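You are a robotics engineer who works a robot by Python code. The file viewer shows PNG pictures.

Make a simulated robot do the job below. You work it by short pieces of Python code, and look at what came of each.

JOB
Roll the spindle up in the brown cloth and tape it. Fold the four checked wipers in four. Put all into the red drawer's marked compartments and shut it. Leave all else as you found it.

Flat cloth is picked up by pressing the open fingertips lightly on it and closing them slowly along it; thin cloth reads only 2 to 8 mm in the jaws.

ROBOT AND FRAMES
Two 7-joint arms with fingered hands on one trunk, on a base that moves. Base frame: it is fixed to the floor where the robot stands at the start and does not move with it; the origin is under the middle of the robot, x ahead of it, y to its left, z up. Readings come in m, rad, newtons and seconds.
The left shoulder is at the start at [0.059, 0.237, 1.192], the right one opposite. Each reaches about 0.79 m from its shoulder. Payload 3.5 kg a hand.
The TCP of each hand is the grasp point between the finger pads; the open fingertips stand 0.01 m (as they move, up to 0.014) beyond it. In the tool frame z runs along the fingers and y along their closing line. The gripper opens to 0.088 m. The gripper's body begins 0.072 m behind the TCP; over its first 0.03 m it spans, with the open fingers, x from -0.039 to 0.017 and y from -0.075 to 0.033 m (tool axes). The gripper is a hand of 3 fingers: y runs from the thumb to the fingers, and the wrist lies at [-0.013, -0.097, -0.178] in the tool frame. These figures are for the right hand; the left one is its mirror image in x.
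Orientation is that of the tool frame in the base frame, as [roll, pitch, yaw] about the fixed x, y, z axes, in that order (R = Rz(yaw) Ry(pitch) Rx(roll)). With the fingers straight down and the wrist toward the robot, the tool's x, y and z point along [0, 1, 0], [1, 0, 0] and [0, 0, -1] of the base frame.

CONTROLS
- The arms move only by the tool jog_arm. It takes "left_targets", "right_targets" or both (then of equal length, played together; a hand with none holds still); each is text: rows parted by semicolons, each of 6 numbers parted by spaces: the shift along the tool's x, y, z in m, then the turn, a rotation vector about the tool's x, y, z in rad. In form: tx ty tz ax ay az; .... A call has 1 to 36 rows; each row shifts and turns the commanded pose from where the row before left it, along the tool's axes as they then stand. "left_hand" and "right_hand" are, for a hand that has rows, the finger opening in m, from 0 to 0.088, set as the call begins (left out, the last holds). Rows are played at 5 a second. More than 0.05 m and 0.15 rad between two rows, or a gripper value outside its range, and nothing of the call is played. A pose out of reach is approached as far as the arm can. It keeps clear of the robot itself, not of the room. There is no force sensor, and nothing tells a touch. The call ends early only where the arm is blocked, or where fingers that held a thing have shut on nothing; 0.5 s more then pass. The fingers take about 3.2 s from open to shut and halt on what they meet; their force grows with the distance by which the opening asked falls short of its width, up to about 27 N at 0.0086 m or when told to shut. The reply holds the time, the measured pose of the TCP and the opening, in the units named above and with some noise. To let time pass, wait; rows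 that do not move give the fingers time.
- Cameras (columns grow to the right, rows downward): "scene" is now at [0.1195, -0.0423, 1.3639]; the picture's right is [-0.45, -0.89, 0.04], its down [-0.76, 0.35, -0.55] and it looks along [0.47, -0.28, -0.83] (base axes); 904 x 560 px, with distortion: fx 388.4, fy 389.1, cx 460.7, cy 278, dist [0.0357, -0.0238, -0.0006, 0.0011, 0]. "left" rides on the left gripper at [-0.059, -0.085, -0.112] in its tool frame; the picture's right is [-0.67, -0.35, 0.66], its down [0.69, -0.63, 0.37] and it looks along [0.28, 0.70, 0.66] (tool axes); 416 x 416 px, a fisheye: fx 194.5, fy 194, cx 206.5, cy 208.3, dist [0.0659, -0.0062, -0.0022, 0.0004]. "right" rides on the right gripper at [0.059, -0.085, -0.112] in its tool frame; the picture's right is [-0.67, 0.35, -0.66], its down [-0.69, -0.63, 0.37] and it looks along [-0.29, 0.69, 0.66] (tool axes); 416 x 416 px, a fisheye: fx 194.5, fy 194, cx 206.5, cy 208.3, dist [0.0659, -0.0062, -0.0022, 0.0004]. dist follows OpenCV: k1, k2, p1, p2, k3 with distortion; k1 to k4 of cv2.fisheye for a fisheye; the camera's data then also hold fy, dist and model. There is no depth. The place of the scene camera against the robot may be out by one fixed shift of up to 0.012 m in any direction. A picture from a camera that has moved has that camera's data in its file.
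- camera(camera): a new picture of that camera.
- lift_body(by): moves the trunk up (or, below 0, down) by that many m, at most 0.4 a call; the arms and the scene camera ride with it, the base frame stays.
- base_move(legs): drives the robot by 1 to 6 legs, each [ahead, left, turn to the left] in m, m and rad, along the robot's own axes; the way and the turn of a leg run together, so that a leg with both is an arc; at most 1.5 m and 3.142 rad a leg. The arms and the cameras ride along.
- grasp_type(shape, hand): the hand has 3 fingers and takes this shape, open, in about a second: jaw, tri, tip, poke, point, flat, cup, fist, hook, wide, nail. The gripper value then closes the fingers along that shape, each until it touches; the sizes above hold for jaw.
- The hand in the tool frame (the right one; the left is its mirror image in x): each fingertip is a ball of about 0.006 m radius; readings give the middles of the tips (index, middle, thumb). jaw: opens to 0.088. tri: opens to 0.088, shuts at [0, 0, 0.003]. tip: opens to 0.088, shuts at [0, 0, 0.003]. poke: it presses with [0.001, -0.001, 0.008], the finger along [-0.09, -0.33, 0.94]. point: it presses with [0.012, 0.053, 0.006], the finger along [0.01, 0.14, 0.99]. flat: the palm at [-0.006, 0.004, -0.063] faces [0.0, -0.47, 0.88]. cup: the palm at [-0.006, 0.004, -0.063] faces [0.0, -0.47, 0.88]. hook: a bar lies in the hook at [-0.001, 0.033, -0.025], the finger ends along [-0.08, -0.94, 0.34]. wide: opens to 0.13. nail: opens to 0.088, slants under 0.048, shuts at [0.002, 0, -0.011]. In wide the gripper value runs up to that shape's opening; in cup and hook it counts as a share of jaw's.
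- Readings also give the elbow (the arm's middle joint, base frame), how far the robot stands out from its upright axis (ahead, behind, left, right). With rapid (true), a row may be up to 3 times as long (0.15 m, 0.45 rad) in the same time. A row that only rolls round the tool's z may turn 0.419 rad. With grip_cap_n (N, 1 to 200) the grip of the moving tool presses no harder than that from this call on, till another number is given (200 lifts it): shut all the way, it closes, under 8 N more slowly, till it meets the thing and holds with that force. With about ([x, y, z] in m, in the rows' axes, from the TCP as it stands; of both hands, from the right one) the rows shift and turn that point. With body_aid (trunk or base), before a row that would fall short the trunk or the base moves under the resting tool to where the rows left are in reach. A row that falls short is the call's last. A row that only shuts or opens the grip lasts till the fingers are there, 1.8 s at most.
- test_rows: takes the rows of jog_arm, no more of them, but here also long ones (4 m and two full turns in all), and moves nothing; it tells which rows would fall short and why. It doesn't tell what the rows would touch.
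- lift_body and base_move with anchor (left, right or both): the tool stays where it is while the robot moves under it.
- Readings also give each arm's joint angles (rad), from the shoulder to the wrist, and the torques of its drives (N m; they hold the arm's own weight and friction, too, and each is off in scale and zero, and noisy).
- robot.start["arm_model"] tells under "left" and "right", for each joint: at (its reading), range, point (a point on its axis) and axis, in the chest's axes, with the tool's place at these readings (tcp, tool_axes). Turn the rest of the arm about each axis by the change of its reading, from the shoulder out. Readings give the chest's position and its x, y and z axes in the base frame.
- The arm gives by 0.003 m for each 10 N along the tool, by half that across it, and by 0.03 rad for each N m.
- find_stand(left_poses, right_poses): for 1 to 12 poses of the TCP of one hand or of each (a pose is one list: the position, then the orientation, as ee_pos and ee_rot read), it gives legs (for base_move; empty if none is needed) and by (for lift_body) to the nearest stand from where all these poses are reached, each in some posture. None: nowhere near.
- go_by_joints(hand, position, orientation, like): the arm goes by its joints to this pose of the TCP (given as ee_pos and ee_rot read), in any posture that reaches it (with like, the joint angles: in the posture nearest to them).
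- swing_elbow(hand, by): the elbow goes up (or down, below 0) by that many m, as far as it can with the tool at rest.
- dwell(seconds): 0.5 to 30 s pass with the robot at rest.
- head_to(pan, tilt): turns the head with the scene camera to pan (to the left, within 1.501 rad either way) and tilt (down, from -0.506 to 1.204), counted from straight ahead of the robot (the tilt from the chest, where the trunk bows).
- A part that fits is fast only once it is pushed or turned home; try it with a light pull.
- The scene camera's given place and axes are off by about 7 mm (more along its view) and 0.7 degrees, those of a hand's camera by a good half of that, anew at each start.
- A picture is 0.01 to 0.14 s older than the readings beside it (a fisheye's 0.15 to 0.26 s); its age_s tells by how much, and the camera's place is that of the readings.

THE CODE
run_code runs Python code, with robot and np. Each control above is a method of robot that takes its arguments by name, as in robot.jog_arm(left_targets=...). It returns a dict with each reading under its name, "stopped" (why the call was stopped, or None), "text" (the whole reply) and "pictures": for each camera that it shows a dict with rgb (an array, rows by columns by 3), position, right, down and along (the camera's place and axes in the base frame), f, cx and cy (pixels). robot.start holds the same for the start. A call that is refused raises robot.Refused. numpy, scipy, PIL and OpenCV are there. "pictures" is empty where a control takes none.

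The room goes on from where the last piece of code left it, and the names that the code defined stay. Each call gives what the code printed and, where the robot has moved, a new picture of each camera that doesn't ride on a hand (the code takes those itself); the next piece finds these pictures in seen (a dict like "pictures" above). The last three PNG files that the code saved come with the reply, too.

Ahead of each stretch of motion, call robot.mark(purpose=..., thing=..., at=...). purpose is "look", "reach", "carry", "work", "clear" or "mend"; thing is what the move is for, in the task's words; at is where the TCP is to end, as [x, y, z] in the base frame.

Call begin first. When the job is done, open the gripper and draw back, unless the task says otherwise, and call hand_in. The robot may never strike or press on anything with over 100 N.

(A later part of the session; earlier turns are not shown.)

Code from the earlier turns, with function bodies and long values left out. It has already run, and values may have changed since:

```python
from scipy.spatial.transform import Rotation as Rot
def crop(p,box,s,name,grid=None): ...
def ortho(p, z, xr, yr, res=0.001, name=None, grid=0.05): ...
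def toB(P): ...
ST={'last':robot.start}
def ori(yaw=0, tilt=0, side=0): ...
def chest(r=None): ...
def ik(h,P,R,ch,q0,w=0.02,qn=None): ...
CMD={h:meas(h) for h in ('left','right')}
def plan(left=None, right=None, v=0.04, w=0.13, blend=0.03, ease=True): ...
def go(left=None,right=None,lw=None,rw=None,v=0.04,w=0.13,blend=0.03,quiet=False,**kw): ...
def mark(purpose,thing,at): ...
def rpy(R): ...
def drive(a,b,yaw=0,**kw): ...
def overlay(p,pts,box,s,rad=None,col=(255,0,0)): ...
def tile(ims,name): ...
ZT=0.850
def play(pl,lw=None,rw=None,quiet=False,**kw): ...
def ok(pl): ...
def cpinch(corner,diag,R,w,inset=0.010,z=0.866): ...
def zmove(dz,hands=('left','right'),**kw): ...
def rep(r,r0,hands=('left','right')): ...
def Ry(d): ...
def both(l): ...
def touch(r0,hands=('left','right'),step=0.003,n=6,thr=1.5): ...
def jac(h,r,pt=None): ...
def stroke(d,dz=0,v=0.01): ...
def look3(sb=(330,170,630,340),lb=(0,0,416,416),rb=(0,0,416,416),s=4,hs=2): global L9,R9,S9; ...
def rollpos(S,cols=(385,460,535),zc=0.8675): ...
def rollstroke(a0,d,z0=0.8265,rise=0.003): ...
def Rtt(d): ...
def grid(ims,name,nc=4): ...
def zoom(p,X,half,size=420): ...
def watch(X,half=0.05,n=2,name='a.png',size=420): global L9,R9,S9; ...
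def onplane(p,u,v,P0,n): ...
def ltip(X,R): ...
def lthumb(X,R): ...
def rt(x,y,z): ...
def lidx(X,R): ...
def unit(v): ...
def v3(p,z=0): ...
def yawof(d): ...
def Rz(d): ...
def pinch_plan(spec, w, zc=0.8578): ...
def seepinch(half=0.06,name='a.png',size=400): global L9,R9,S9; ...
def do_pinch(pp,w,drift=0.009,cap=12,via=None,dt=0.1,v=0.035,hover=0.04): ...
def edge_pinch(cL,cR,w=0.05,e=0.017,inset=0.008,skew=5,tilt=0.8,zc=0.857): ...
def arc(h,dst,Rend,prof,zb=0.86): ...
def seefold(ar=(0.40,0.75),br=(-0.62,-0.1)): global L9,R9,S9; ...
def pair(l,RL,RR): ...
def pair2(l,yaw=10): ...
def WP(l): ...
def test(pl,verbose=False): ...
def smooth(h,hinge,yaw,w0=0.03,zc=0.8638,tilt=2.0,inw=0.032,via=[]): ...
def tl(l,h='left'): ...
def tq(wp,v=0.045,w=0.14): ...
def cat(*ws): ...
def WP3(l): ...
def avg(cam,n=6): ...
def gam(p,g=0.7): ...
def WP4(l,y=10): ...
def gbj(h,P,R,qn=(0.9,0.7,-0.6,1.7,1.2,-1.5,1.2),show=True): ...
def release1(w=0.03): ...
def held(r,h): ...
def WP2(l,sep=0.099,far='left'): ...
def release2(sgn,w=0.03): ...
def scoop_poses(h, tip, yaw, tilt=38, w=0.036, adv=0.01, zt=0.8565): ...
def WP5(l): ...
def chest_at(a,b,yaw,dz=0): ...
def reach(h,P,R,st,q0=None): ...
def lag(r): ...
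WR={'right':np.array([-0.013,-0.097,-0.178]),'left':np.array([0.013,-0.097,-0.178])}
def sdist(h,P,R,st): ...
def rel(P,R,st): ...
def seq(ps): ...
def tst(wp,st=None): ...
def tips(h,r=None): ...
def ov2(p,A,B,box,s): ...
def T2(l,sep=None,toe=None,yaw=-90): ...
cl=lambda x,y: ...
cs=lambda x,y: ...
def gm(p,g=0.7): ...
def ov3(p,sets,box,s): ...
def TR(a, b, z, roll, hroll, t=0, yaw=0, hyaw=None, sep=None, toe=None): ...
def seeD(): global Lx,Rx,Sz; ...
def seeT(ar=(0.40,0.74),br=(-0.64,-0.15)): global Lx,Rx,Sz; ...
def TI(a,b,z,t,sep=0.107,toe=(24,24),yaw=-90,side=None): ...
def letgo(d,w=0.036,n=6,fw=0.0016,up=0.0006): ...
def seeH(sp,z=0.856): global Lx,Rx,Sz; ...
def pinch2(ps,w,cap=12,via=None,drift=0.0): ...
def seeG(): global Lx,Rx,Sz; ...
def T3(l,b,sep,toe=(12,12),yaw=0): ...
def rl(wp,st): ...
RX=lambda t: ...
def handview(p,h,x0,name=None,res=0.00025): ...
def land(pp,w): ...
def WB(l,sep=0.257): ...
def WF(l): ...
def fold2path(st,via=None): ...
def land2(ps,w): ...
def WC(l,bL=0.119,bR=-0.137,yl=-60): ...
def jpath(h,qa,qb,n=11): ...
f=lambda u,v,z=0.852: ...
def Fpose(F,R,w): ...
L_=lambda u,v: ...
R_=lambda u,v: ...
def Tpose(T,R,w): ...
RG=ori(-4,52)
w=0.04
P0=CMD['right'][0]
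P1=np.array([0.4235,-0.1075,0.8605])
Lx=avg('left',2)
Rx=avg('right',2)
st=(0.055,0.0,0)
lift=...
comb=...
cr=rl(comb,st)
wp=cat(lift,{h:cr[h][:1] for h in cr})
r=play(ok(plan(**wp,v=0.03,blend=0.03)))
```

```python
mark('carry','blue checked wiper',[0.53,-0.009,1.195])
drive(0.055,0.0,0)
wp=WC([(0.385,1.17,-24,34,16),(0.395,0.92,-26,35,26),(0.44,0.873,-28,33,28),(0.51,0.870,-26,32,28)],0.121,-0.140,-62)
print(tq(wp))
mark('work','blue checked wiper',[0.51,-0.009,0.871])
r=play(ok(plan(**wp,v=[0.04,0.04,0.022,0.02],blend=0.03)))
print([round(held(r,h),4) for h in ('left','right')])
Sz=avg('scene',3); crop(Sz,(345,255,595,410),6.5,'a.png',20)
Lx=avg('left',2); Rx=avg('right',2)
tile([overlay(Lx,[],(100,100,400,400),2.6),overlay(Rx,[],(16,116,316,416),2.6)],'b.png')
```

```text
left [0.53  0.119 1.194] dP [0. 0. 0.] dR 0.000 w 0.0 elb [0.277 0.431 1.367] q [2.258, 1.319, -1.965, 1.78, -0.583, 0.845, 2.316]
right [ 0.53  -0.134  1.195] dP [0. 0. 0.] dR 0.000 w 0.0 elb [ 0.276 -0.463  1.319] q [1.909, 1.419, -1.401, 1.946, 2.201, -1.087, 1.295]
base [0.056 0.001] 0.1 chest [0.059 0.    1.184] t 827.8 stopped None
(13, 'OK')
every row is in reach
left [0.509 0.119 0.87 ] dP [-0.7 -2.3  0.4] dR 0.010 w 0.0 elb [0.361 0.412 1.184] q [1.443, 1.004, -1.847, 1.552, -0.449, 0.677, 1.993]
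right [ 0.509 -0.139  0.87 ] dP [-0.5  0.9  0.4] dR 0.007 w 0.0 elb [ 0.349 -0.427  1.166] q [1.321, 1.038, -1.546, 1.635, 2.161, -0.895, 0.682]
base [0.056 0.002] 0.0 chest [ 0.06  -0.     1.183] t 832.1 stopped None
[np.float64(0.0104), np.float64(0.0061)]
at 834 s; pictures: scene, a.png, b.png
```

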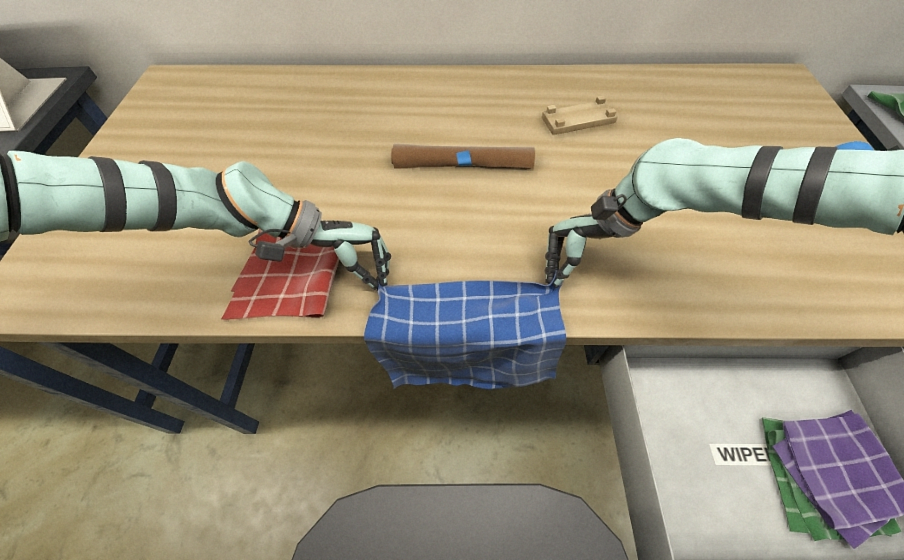

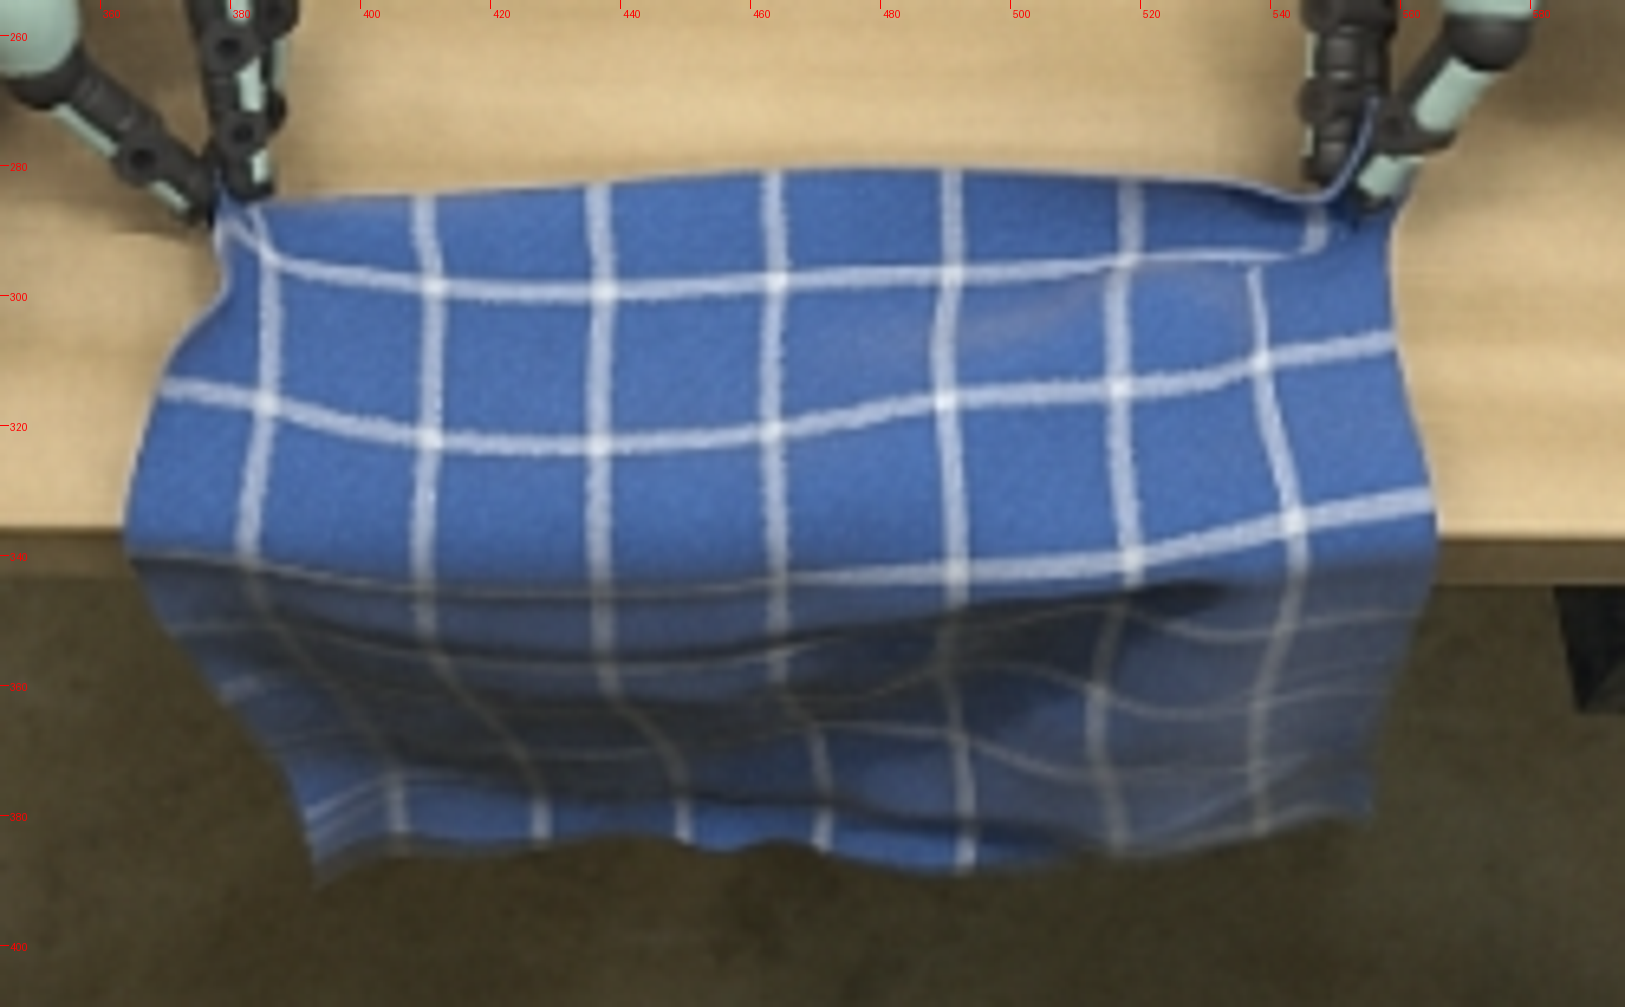

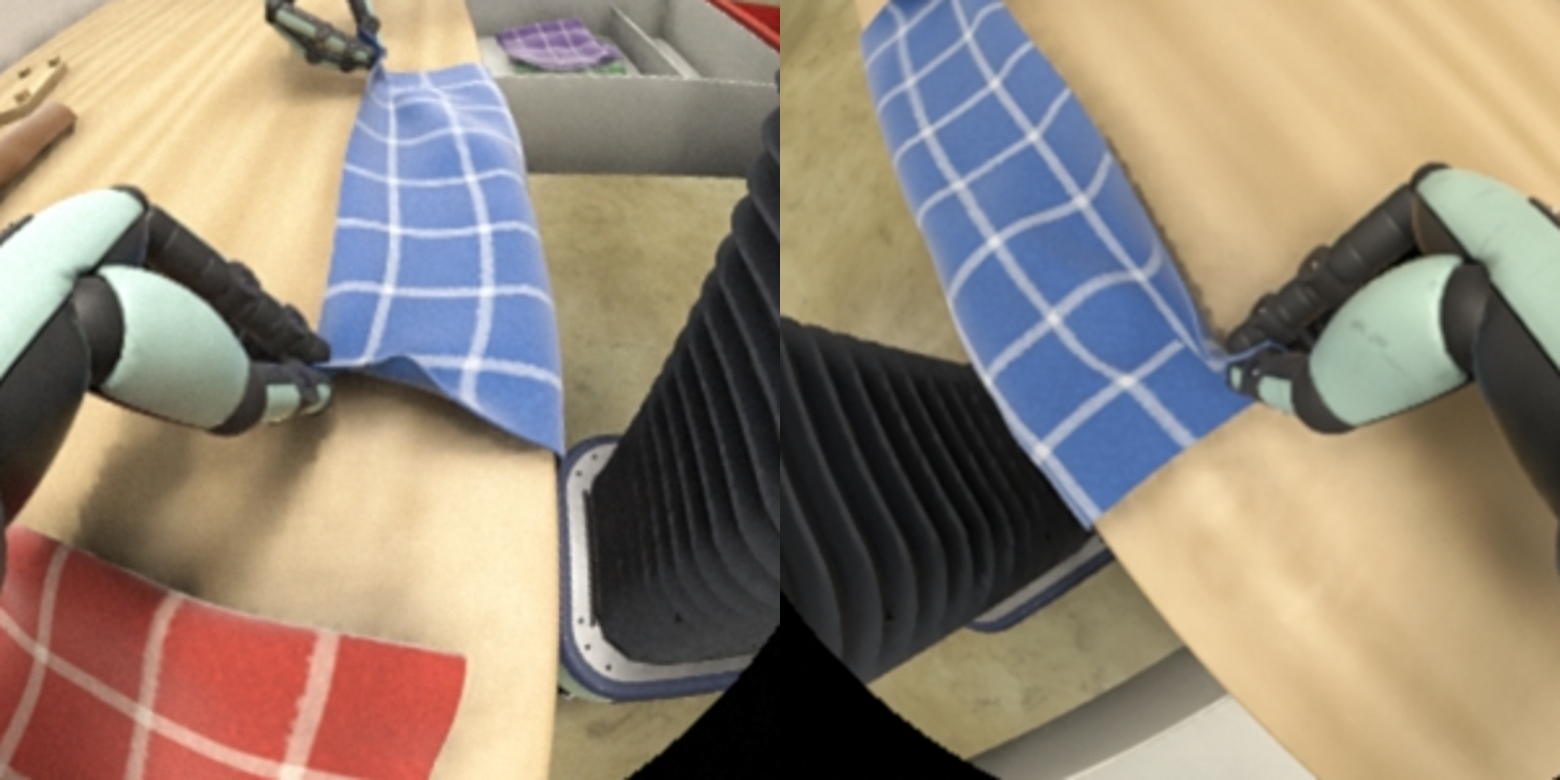

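```python
wp=WC([(0.60,0.872,-14,30,20),(0.688,0.874,0,32,14)],0.119,-0.139,-62)
fb=WC([(0.66,0.91,4,32,12),(0.60,0.965,9,32,11),(0.555,0.99,14,32,10),(0.52,0.975,19,32,8),(0.47,0.924,30,32,8),(0.43,0.887,38,32,8),(0.41,0.868,38,32,8),(0.385,0.875,38,32,8)],0.119,-0.139,-62)
print(tq(wp),tq(cat(wp,fb)))
mark('work','blue checked wiper',[0.688,-0.01,0.874])
r=play(ok(plan(**wp,v=0.022,blend=0.02)))
print([round(held(r,h),4) for h in ('left','right')])
Sz=avg('scene',3)
ortho(Sz,ZT+0.003,(0.36,0.76),(-0.22,0.22),0.00035,'c.png',0.02)
```

```text
(5, 'OK') (14, 'OK')
every row is in reach
left [0.689 0.118 0.874] dP [ 0.5 -0.6 -0.1] dR 0.000 w 0.0 elb [0.396 0.331 1.13 ] q [1.361, 0.667, -1.613, 0.789, -0.492, 0.871, 1.538]
right [ 0.688 -0.14   0.874] dP [-0.4 -1.1 -0.2] dR 0.005 w 0.0 elb [ 0.369 -0.382  1.112] q [1.199, 0.812, -1.299, 1.115, 2.082, -0.578, 0.305]
base [0.056 0.002] 0.0 chest [ 0.06  -0.001  1.184] t 837.4 stopped None
[np.float64(0.0104), np.float64(0.0061)]
at 837 s; pictures: scene, c.png
```

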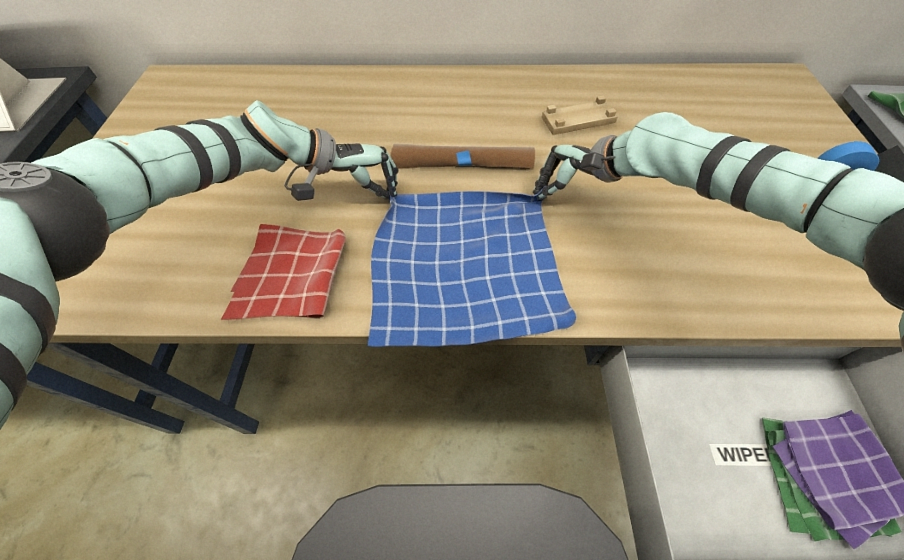

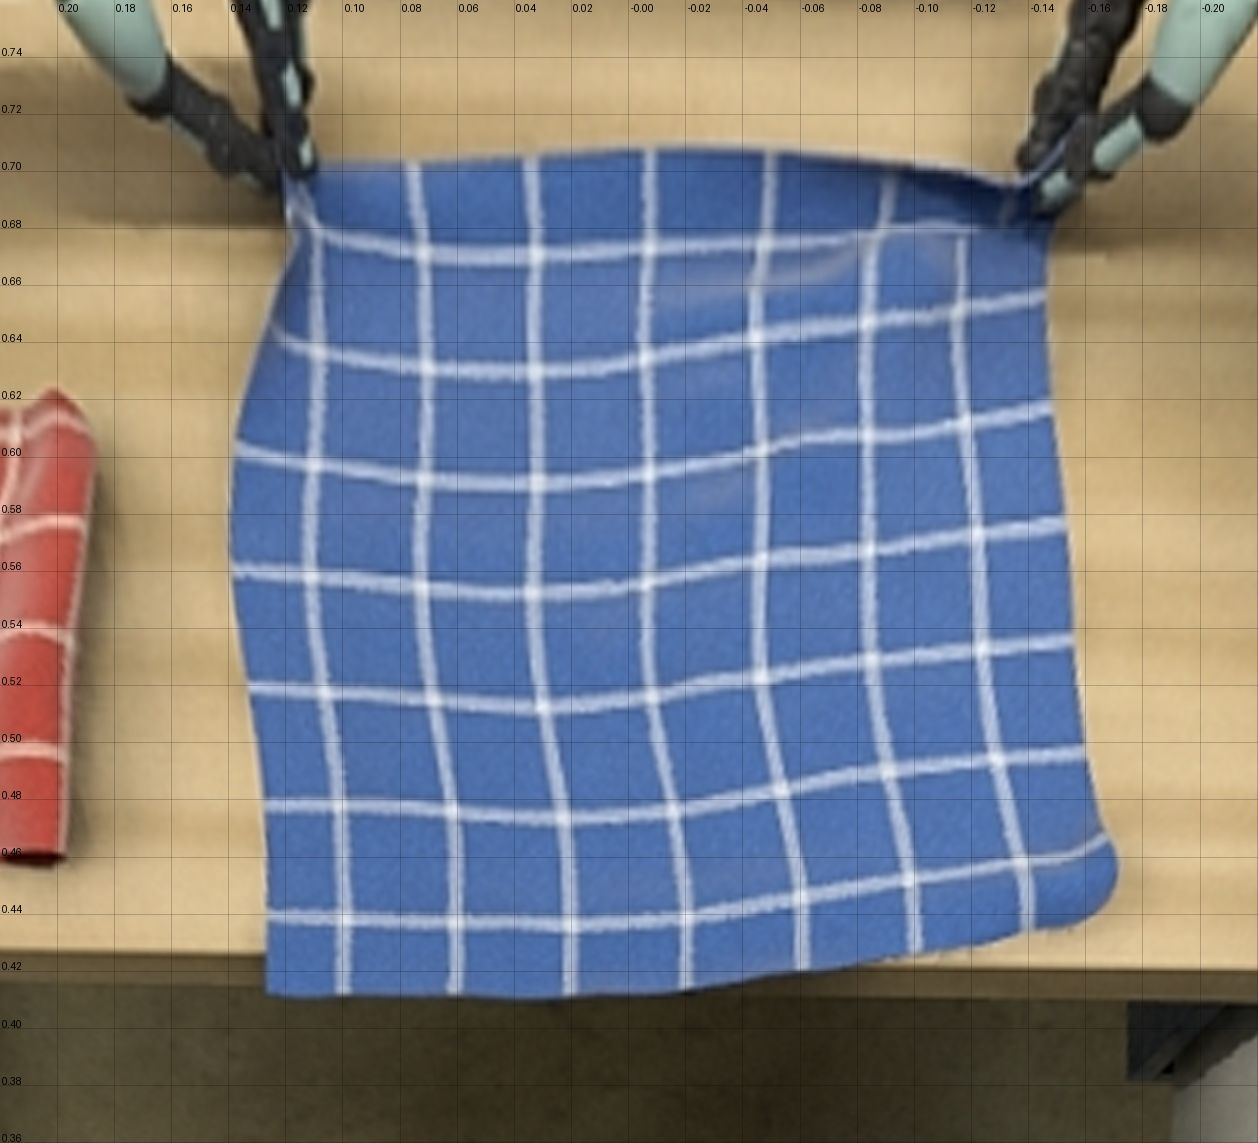

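```python
def WG(l):
    wp=dict(left=[],right=[])
    for a,z,t,s in l:
        wp['left'].append(([a,0.119-0.012*s,z],Rot.from_euler('y',-t*0.85,degrees=True).as_matrix()@Rot.from_euler('x',-19,degrees=True).as_matrix()@ori(-62)))
        wp['right'].append(([a+0.022*s,-0.139-0.011*s,z],ori(14-6*s,t,32)))
    return wp
wp=WG([(0.66,0.912,4,0.15),(0.605,0.964,9,0.5),(0.555,0.992,14,0.8),(0.525,0.977,19,1),(0.475,0.927,31,1),(0.435,0.888,39,1)])
print(tq(wp))
mark('work','blue checked wiper',[0.445,-0.02,0.888])
r=play(ok(plan(**wp,v=0.026,blend=0.02)))
print([round(held(r,h),4) for h in ('left','right')])
Sz=avg('scene',3)
ortho(Sz,ZT+0.003,(0.36,0.62),(-0.24,0.2),0.0003,'c.png',0.02)
Rx=avg('right',2); Lx=avg('left',2)
tile([overlay(Lx,[],(100,80,400,380),2.6),overlay(Rx,[],(16,116,316,416),2.6)],'a.png')
```

```text
(9, 'OK')
every row is in reach
left [0.435 0.108 0.887] dP [-0.3  1.4 -0.5] dR 0.003 w 0.0 elb [0.283 0.484 1.15 ] q [1.098, 1.257, -1.768, 2.283, -0.806, -0.604, 1.861]
right [ 0.457 -0.149  0.888] dP [-0.2  0.9  0.2] dR 0.003 w 0.0 elb [ 0.099 -0.471  0.986] q [-0.002, 0.922, -0.578, 2.183, -0.552, -0.283, 1.808]
base [0.056 0.002] 0.0 chest [ 0.057 -0.     1.185] t 841.4 stopped None
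[np.float64(0.0104), np.float64(0.007)]
at 841 s; pictures: scene, c.png, a.png
```

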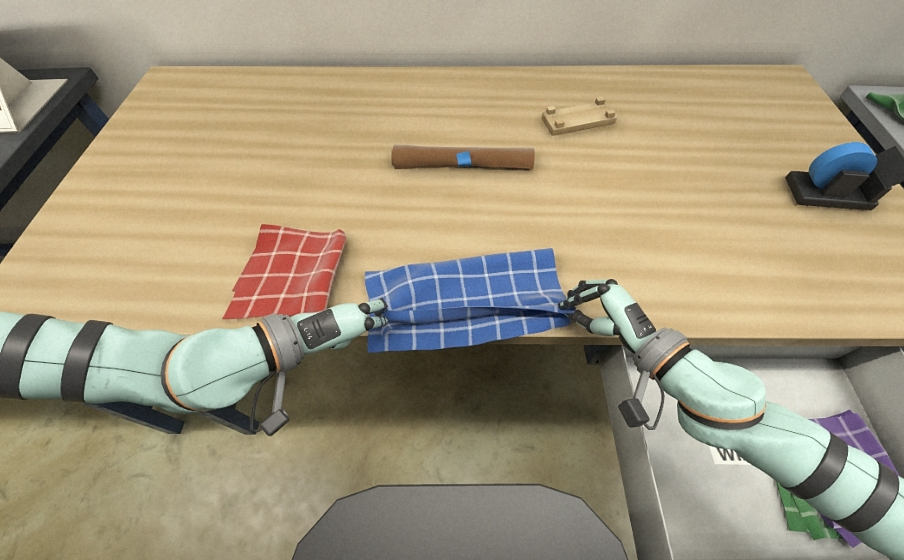

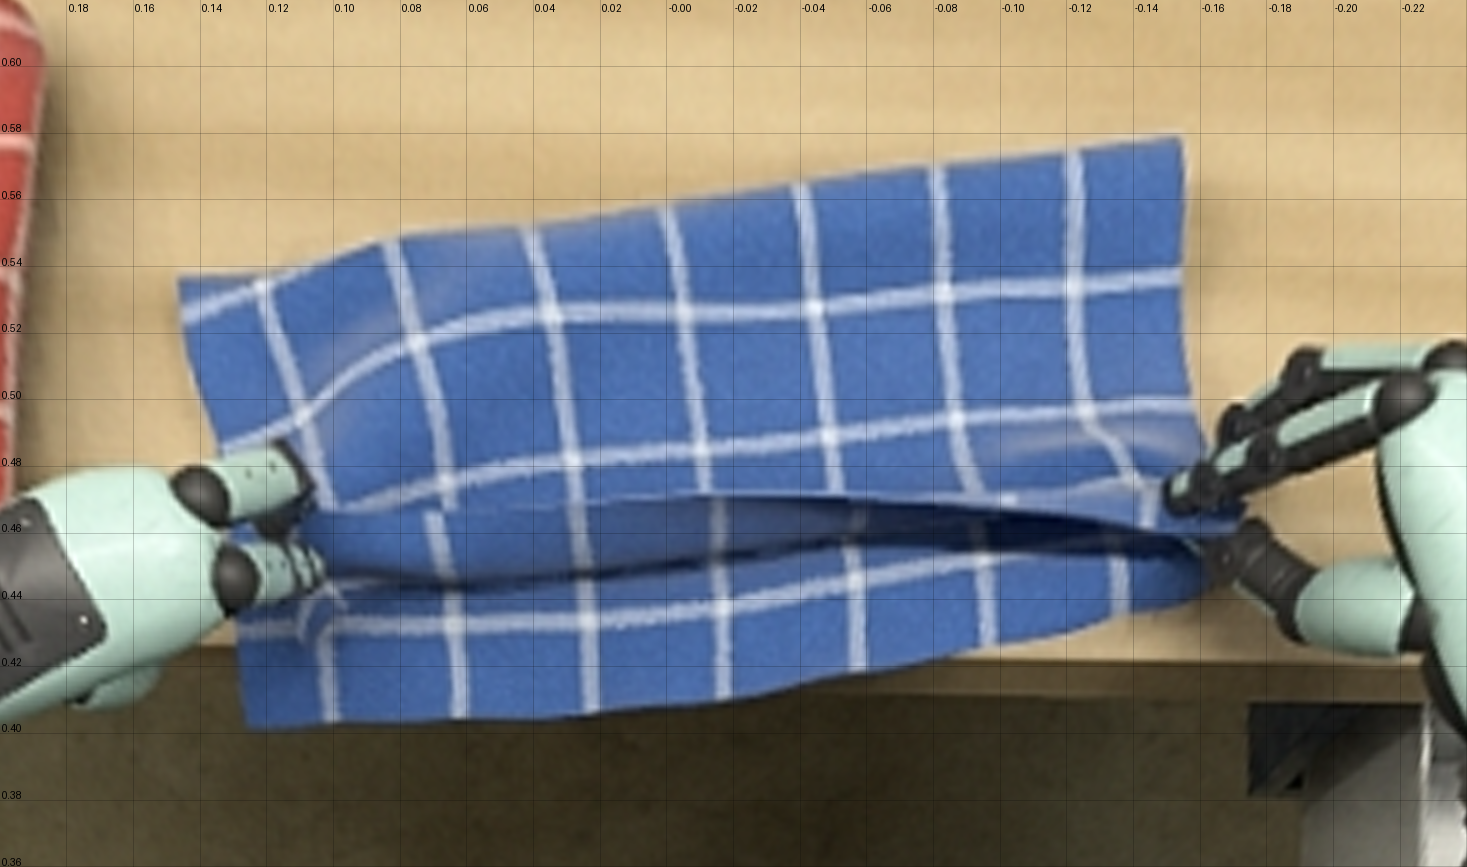

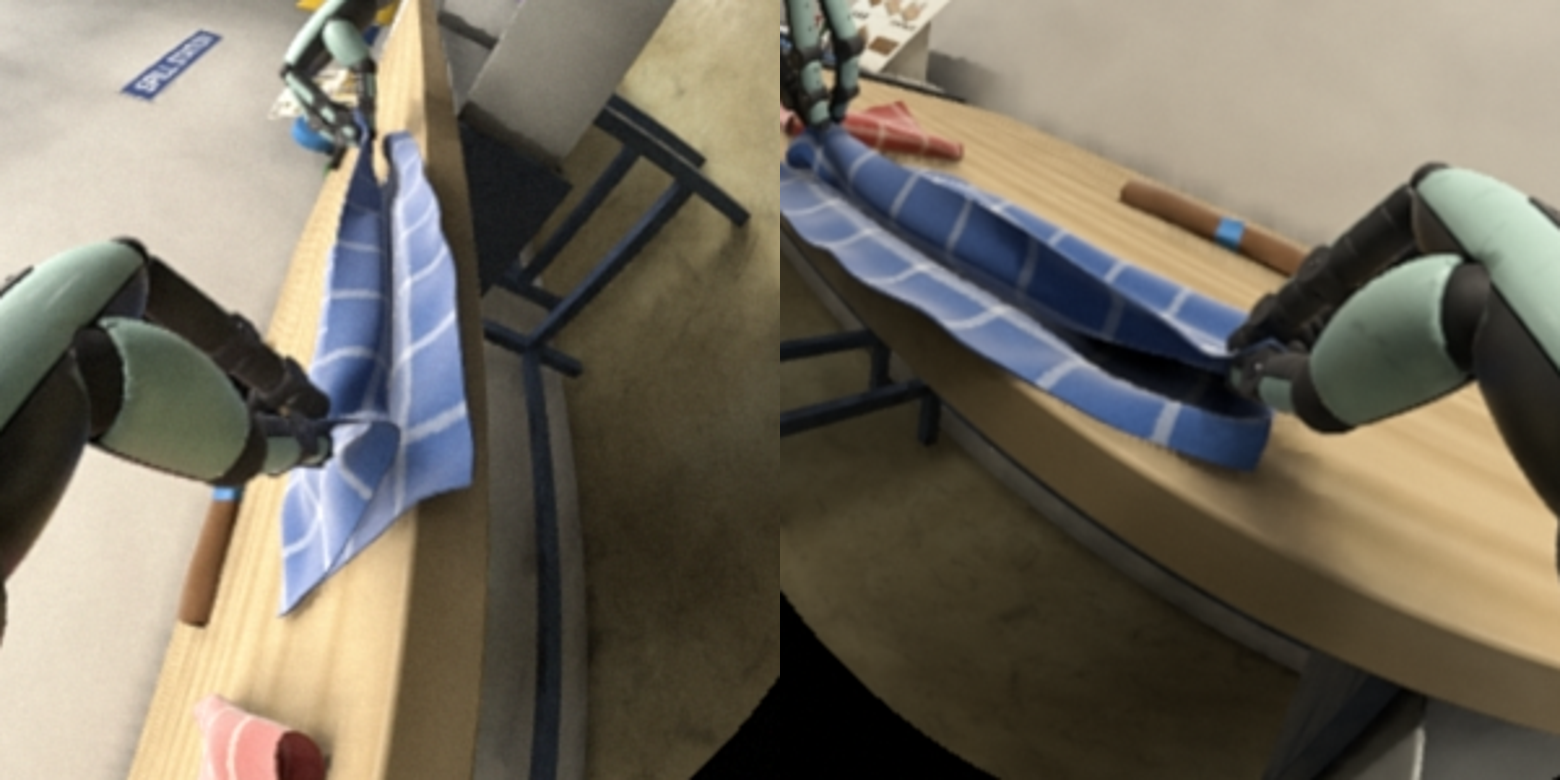

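```python
def RLx(t,s=19,y=-62): return Rot.from_euler('y',-t,degrees=True).as_matrix()@Rot.from_euler('x',-s,degrees=True).as_matrix()@ori(y)
wp=dict(left=[([0.412,0.107,0.877],RLx(38)),([0.394,0.107,0.866],RLx(42))],right=[([0.446,-0.150,0.877],ori(4,47,22)),([0.436,-0.150,0.868],ori(0,53,12))])
for h in wp:
    for P,R in [CMD[h]]+wp[h]: print(h,'wrist',(np.array(P)+R@WR[h]).round(3),'cam',(np.array(P)+R@[0.059*(1 if h=='right' else -1),-0.085,-0.112]).round(3))
print(tq(wp))
q=ik('right',*wp['right'][-1],chest(),np.array(ST['last']['right_joint angles']))[0]; print(q.round(2))
assert (np.array(wp['right'][-1][0])+wp['right'][-1][1]@WR['right'])[2]>0.885
mark('work','blue checked wiper',[0.415,-0.02,0.867])
r=play(ok(plan(**wp,v=0.012,w=0.09,blend=0.008)))
Sz=avg('scene',3)
ortho(Sz,ZT+0.003,(0.36,0.62),(-0.24,0.2),0.0003,'c.png',0.02)
Rx=avg('right',2); Lx=avg('left',2)
tile([overlay(Lx,[],(100,80,400,380),2.6),overlay(Rx,[],(16,116,316,416),2.6)],'a.png')
```

```text
left wrist [0.331 0.252 0.985] cam [0.308 0.188 0.913]
left wrist [0.3   0.252 0.965] cam [0.284 0.188 0.892]
left wrist [0.276 0.252 0.946] cam [0.265 0.188 0.872]
right wrist [ 0.307 -0.277  0.939] cam [ 0.314 -0.179  0.933]
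right wrist [ 0.269 -0.241  0.915] cam [ 0.295 -0.148  0.901]
right wrist [ 0.241 -0.2    0.894] cam [ 0.288 -0.116  0.873]
(5, 'OK')
[-0.19  0.6  -0.67  2.16 -1.18 -0.72  1.95]
every row is in reach
left [0.394 0.108 0.865] dP [-0.5  1.  -1.1] dR 0.005 w 0.0 elb [0.266 0.487 1.112] q [0.929, 1.21, -1.812, 2.307, -0.979, -0.824, 1.81]
right [ 0.435 -0.148  0.869] dP [-0.5  1.7  0.6] dR 0.002 w 0.0 elb [-0.002 -0.353  0.916] q [-0.297, 0.436, -0.536, 2.169, -1.243, -0.487, 1.772]
base [0.056 0.002] 0.0 chest [0.057 0.    1.184] t 843.3 stopped None
at 844 s; pictures: scene, c.png, a.png
```

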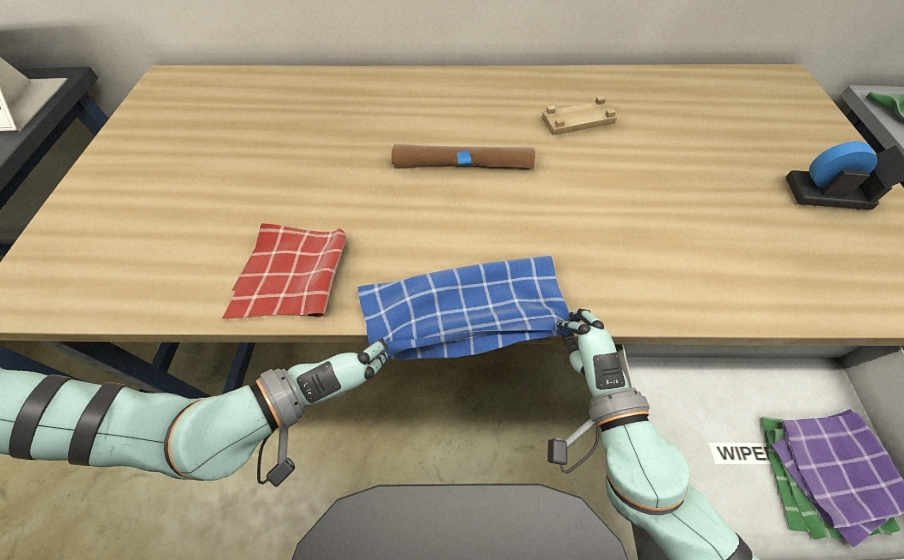

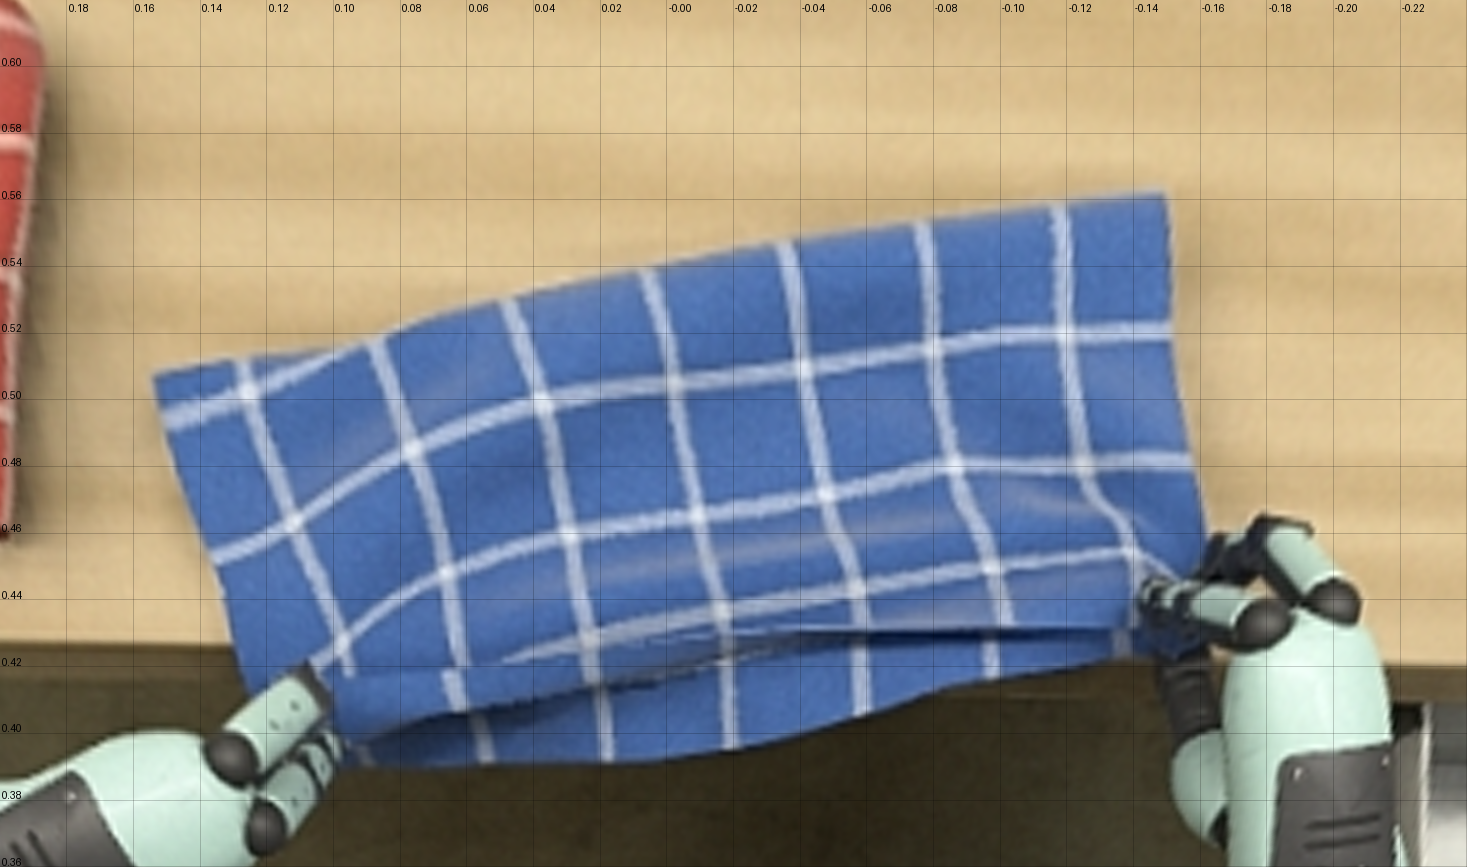

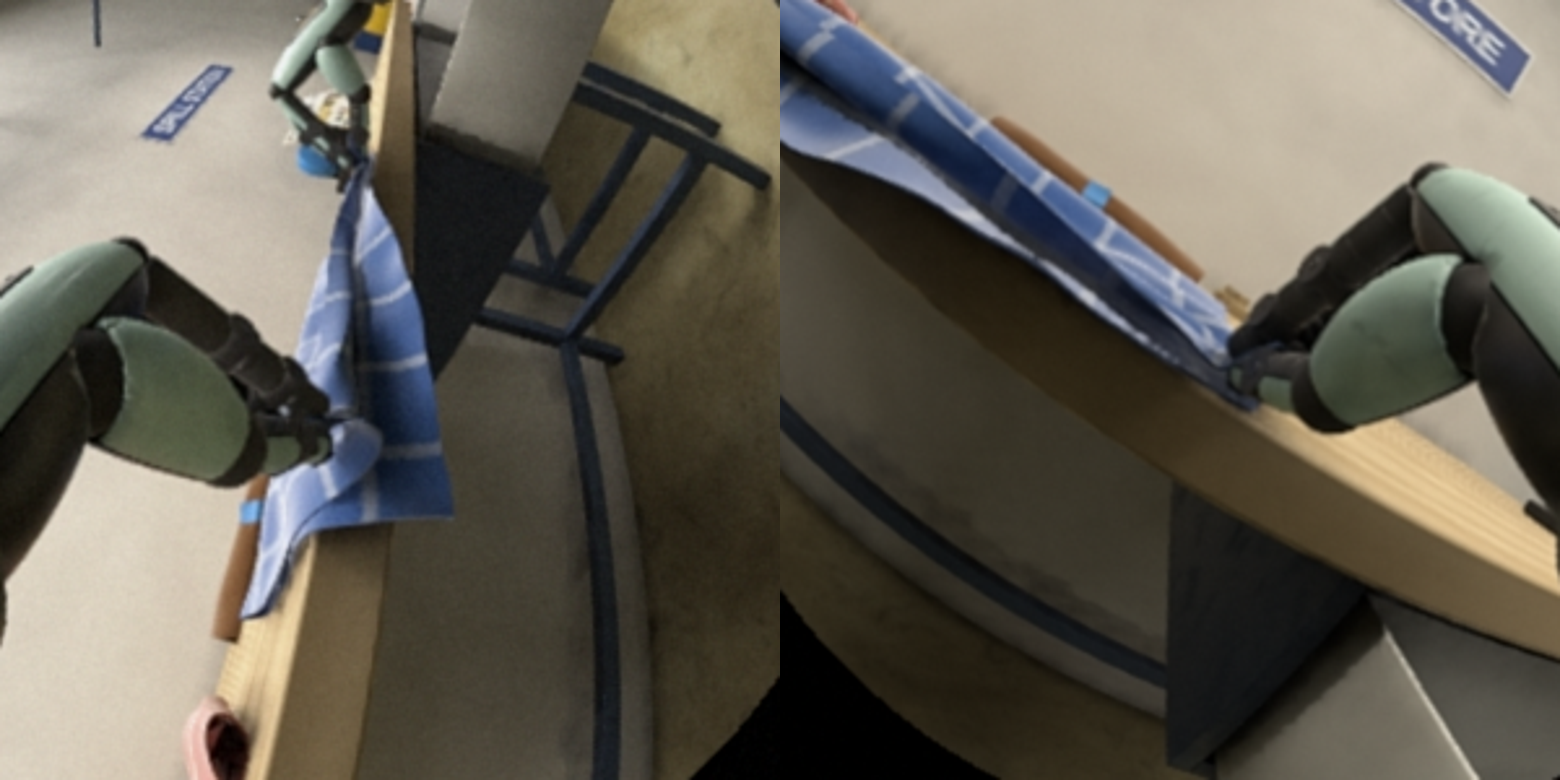

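```python
mark('clear','blue checked wiper',[0.39,-0.02,0.92])
PL,RL=CMD['left']; PR,RR=CMD['right']
play({'left':[(PL+np.array([-0.0005,0.0005,0.0005])*i,RL) for i in range(1,5)],'right':[(PR+np.array([-0.001,-0.001,0.0016])*i,RR) for i in range(1,5)]},lw=0.02,rw=0.02,quiet=True)
PL,PR=CMD['left'][0],CMD['right'][0]
wp=dict(left=[(PL+[-0.012,0.012,0.018],RL),(PL+[-0.005,0.025,0.06],RLx(28))],right=[(PR+[-0.026,-0.016,0.008],ori(0,50,12)),(PR+[-0.035,-0.012,0.05],ori(0,44,10))])
r=play(ok(plan(**wp,v=[0.012,0.022],blend=0.01)))
Sz=avg('scene',3)
ortho(Sz,ZT+0.003,(0.36,0.62),(-0.24,0.2),0.0003,'c.png',0.02)
Rx=avg('right',2); Lx=avg('left',2)
tile([overlay(Lx,[],(100,80,400,380),2.6),overlay(Rx,[],(0,100,300,400),2.6)],'a.png')
```

```text
every row is in reach
left [0.386 0.136 0.927] dP [-0.6  1.5 -0.8] dR 0.005 w 0.0204 elb [0.239 0.512 1.195] q [1.141, 1.485, -1.799, 2.51, -0.728, -0.527, 1.798]
right [ 0.397 -0.165  0.925] dP [0.1 0.9 0.2] dR 0.006 w 0.0188 elb [-0.072 -0.256  0.926] q [-0.548, 0.112, -0.325, 2.51, 0.019, -0.51, 0.319]
base [0.056 0.002] 0.0 chest [0.056 0.001 1.183] t 848.9 stopped None
at 849 s; pictures: scene, c.png, a.png
```

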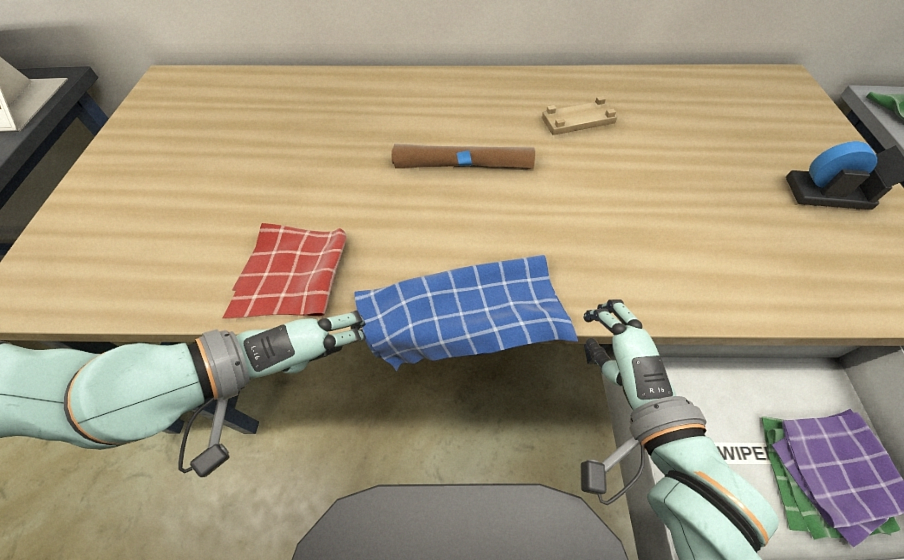

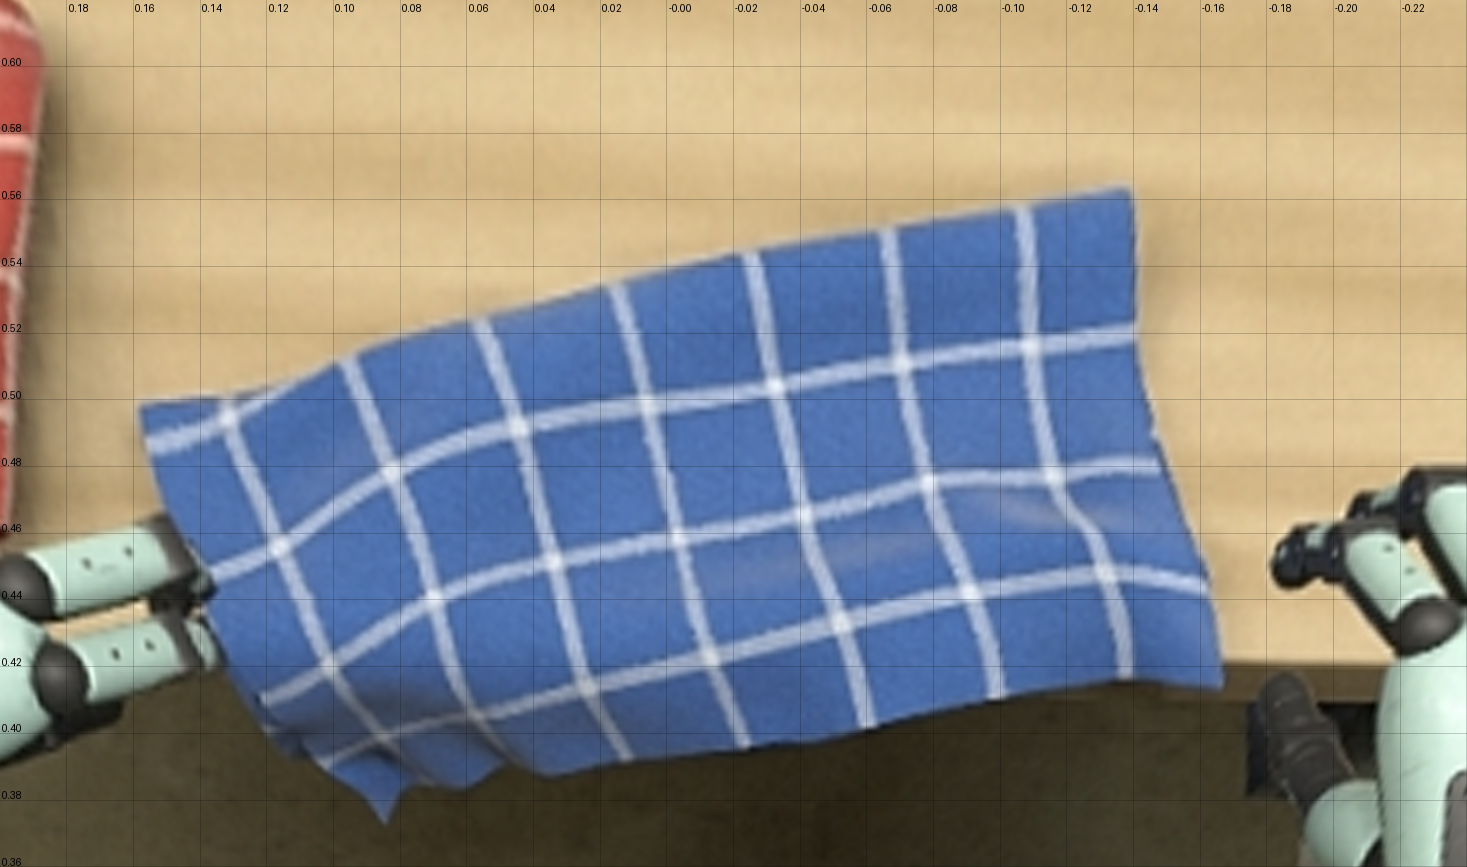

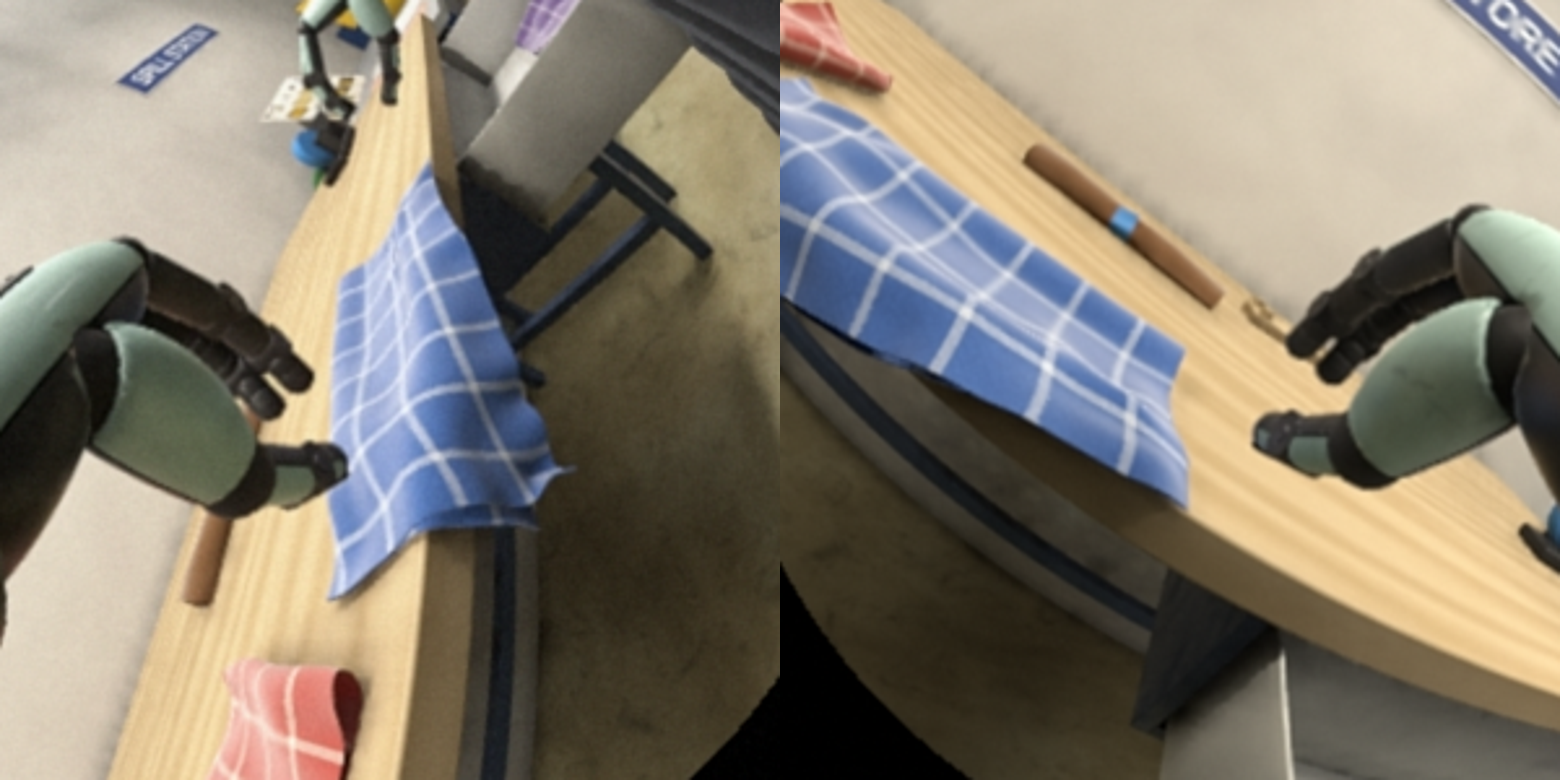

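```python
def PQ(a,b,z,yaw=0,tr=20,tl=0,sep=0.10,yr=-5,yl=-100,dz=0.0):
    Rz=Rot.from_euler('z',yaw,degrees=True).as_matrix(); Rt=Rz@Rot.from_euler('x',-tl,degrees=True).as_matrix(); c=np.array([a,b,z]); e=Rz@np.array([sep/2,0,0])
    return {'left':(c+e,Rt@ori(yl,0,-8)),'right':(c-e+[0,0,dz],Rz@ori(yr,tr))}
RG=ori(10,52); w=0.044
PLc=np.array([0.5165,0.010,0.859]); RLc=ori(-85,1.5,-4)
def chain(st,STN):
    hov=dict(left=[(PLc+[0,0.0,0.06],RLc)],right=[([0.385,-0.022,0.925],ori(10,44))])
    gr=dict(left=[(PLc+[0,0,0.04],RLc)]*3+[(PLc,RLc)],right=[Tpose([0.37,-0.024,0.818],RG,w),Tpose([0.414,-0.016,0.82],RG,w),([0.4235,-0.014,0.8605],RG),([0.4235,-0.014,0.8605],RG)])
    up=seq([PQ(0.47,-0.002,0.92,14,38),PQ(0.47,-0.002,1.02,10,20)])
    lay=seq([PQ(0.275,-0.27,1.01),PQ(0.268,-0.275,0.85,0,15),PQ(0.268,-0.31,0.82,0,12),PQ(0.268,-0.38,0.77,0,12,3),PQ(0.268,-0.425,0.72,0,12,5)])
    return rl(hov,st),rl(cat(gr,up),st),rl(lay,STN)
for st in [(0.09,0.22,-42),(0.07,0.18,-35),(0.10,0.25,-47)]:
    c=chain(st,(0.19,0.12,-72)); print(st,c[0]['left'][0][0].round(3),c[0]['right'][0][0].round(3),tq(cat(*c[:2])),tq(cat(*c)))
```

```text
(0.09, 0.22, -42) [0.514 0.131 0.919] [0.437 0.019 0.925] (14, 'OK') (25, 'OK')
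(0.07, 0.18, -35) [0.519 0.118 0.919] [0.43  0.017 0.925] (13, 'OK') (24, 'OK')
(0.1, 0.25, -47) [0.516 0.142 0.919] [0.45  0.024 0.925] (15, 'OK') (25, 'OK')
at 849 s; pictures: scene
```

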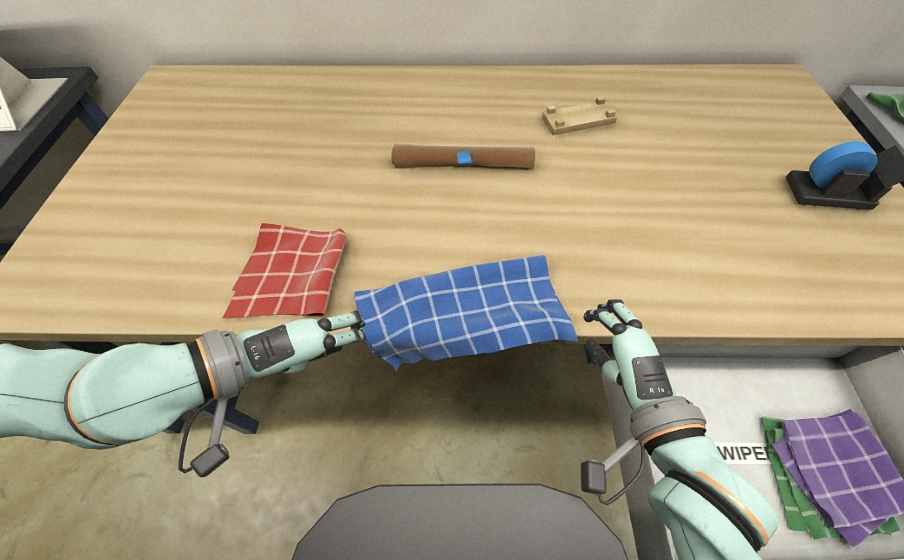

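```python
st=(0.09,0.22,-42); c=chain(st,(0.19,0.12,-72))
mark('reach','blue checked wiper',[0.42,-0.014,0.86])
r=play(ok(plan(**c[0],v=0.04,w=0.13)),lw=0.044,rw=0.044)
assert toB(r['right_elbow'])[2]>0.92
drive(*st)
Sz=avg('scene',3); Lx=avg('left',2); Rx=avg('right',2)
ortho(Sz,ZT+0.003,(0.36,0.62),(-0.24,0.2),0.0003,'c.png',0.02)
tile([overlay(Lx,[],(100,80,416,396),2.6),overlay(Rx,[],(0,100,316,416),2.6)],'a.png')
```

```text
every row is in reach
left [0.514 0.131 0.919] dP [ 0.  -0.1  0. ] dR 0.004 w 0.0431 elb [0.356 0.384 1.308] q [1.972, 1.021, -2.3, 2.044, 0.515, -0.267, 1.676]
right [0.438 0.018 0.925] dP [ 0.3 -0.8  0.1] dR 0.006 w 0.0412 elb [ 0.157 -0.36   0.909] q [0.211, 0.482, -0.693, 2.218, 0.503, -0.606, 0.264]
base [0.056 0.002] 0.0 chest [ 0.058 -0.     1.184] t 850.9 stopped None
Traceback (most recent call last):
  File "code292", line 4, in <module>
    assert toB(r['right_elbow'])[2]>0.92
           ^^^^^^^^^^^^^^^^^^^^^^^^^^^^^
AssertionError
at 851 s; pictures: scene
```

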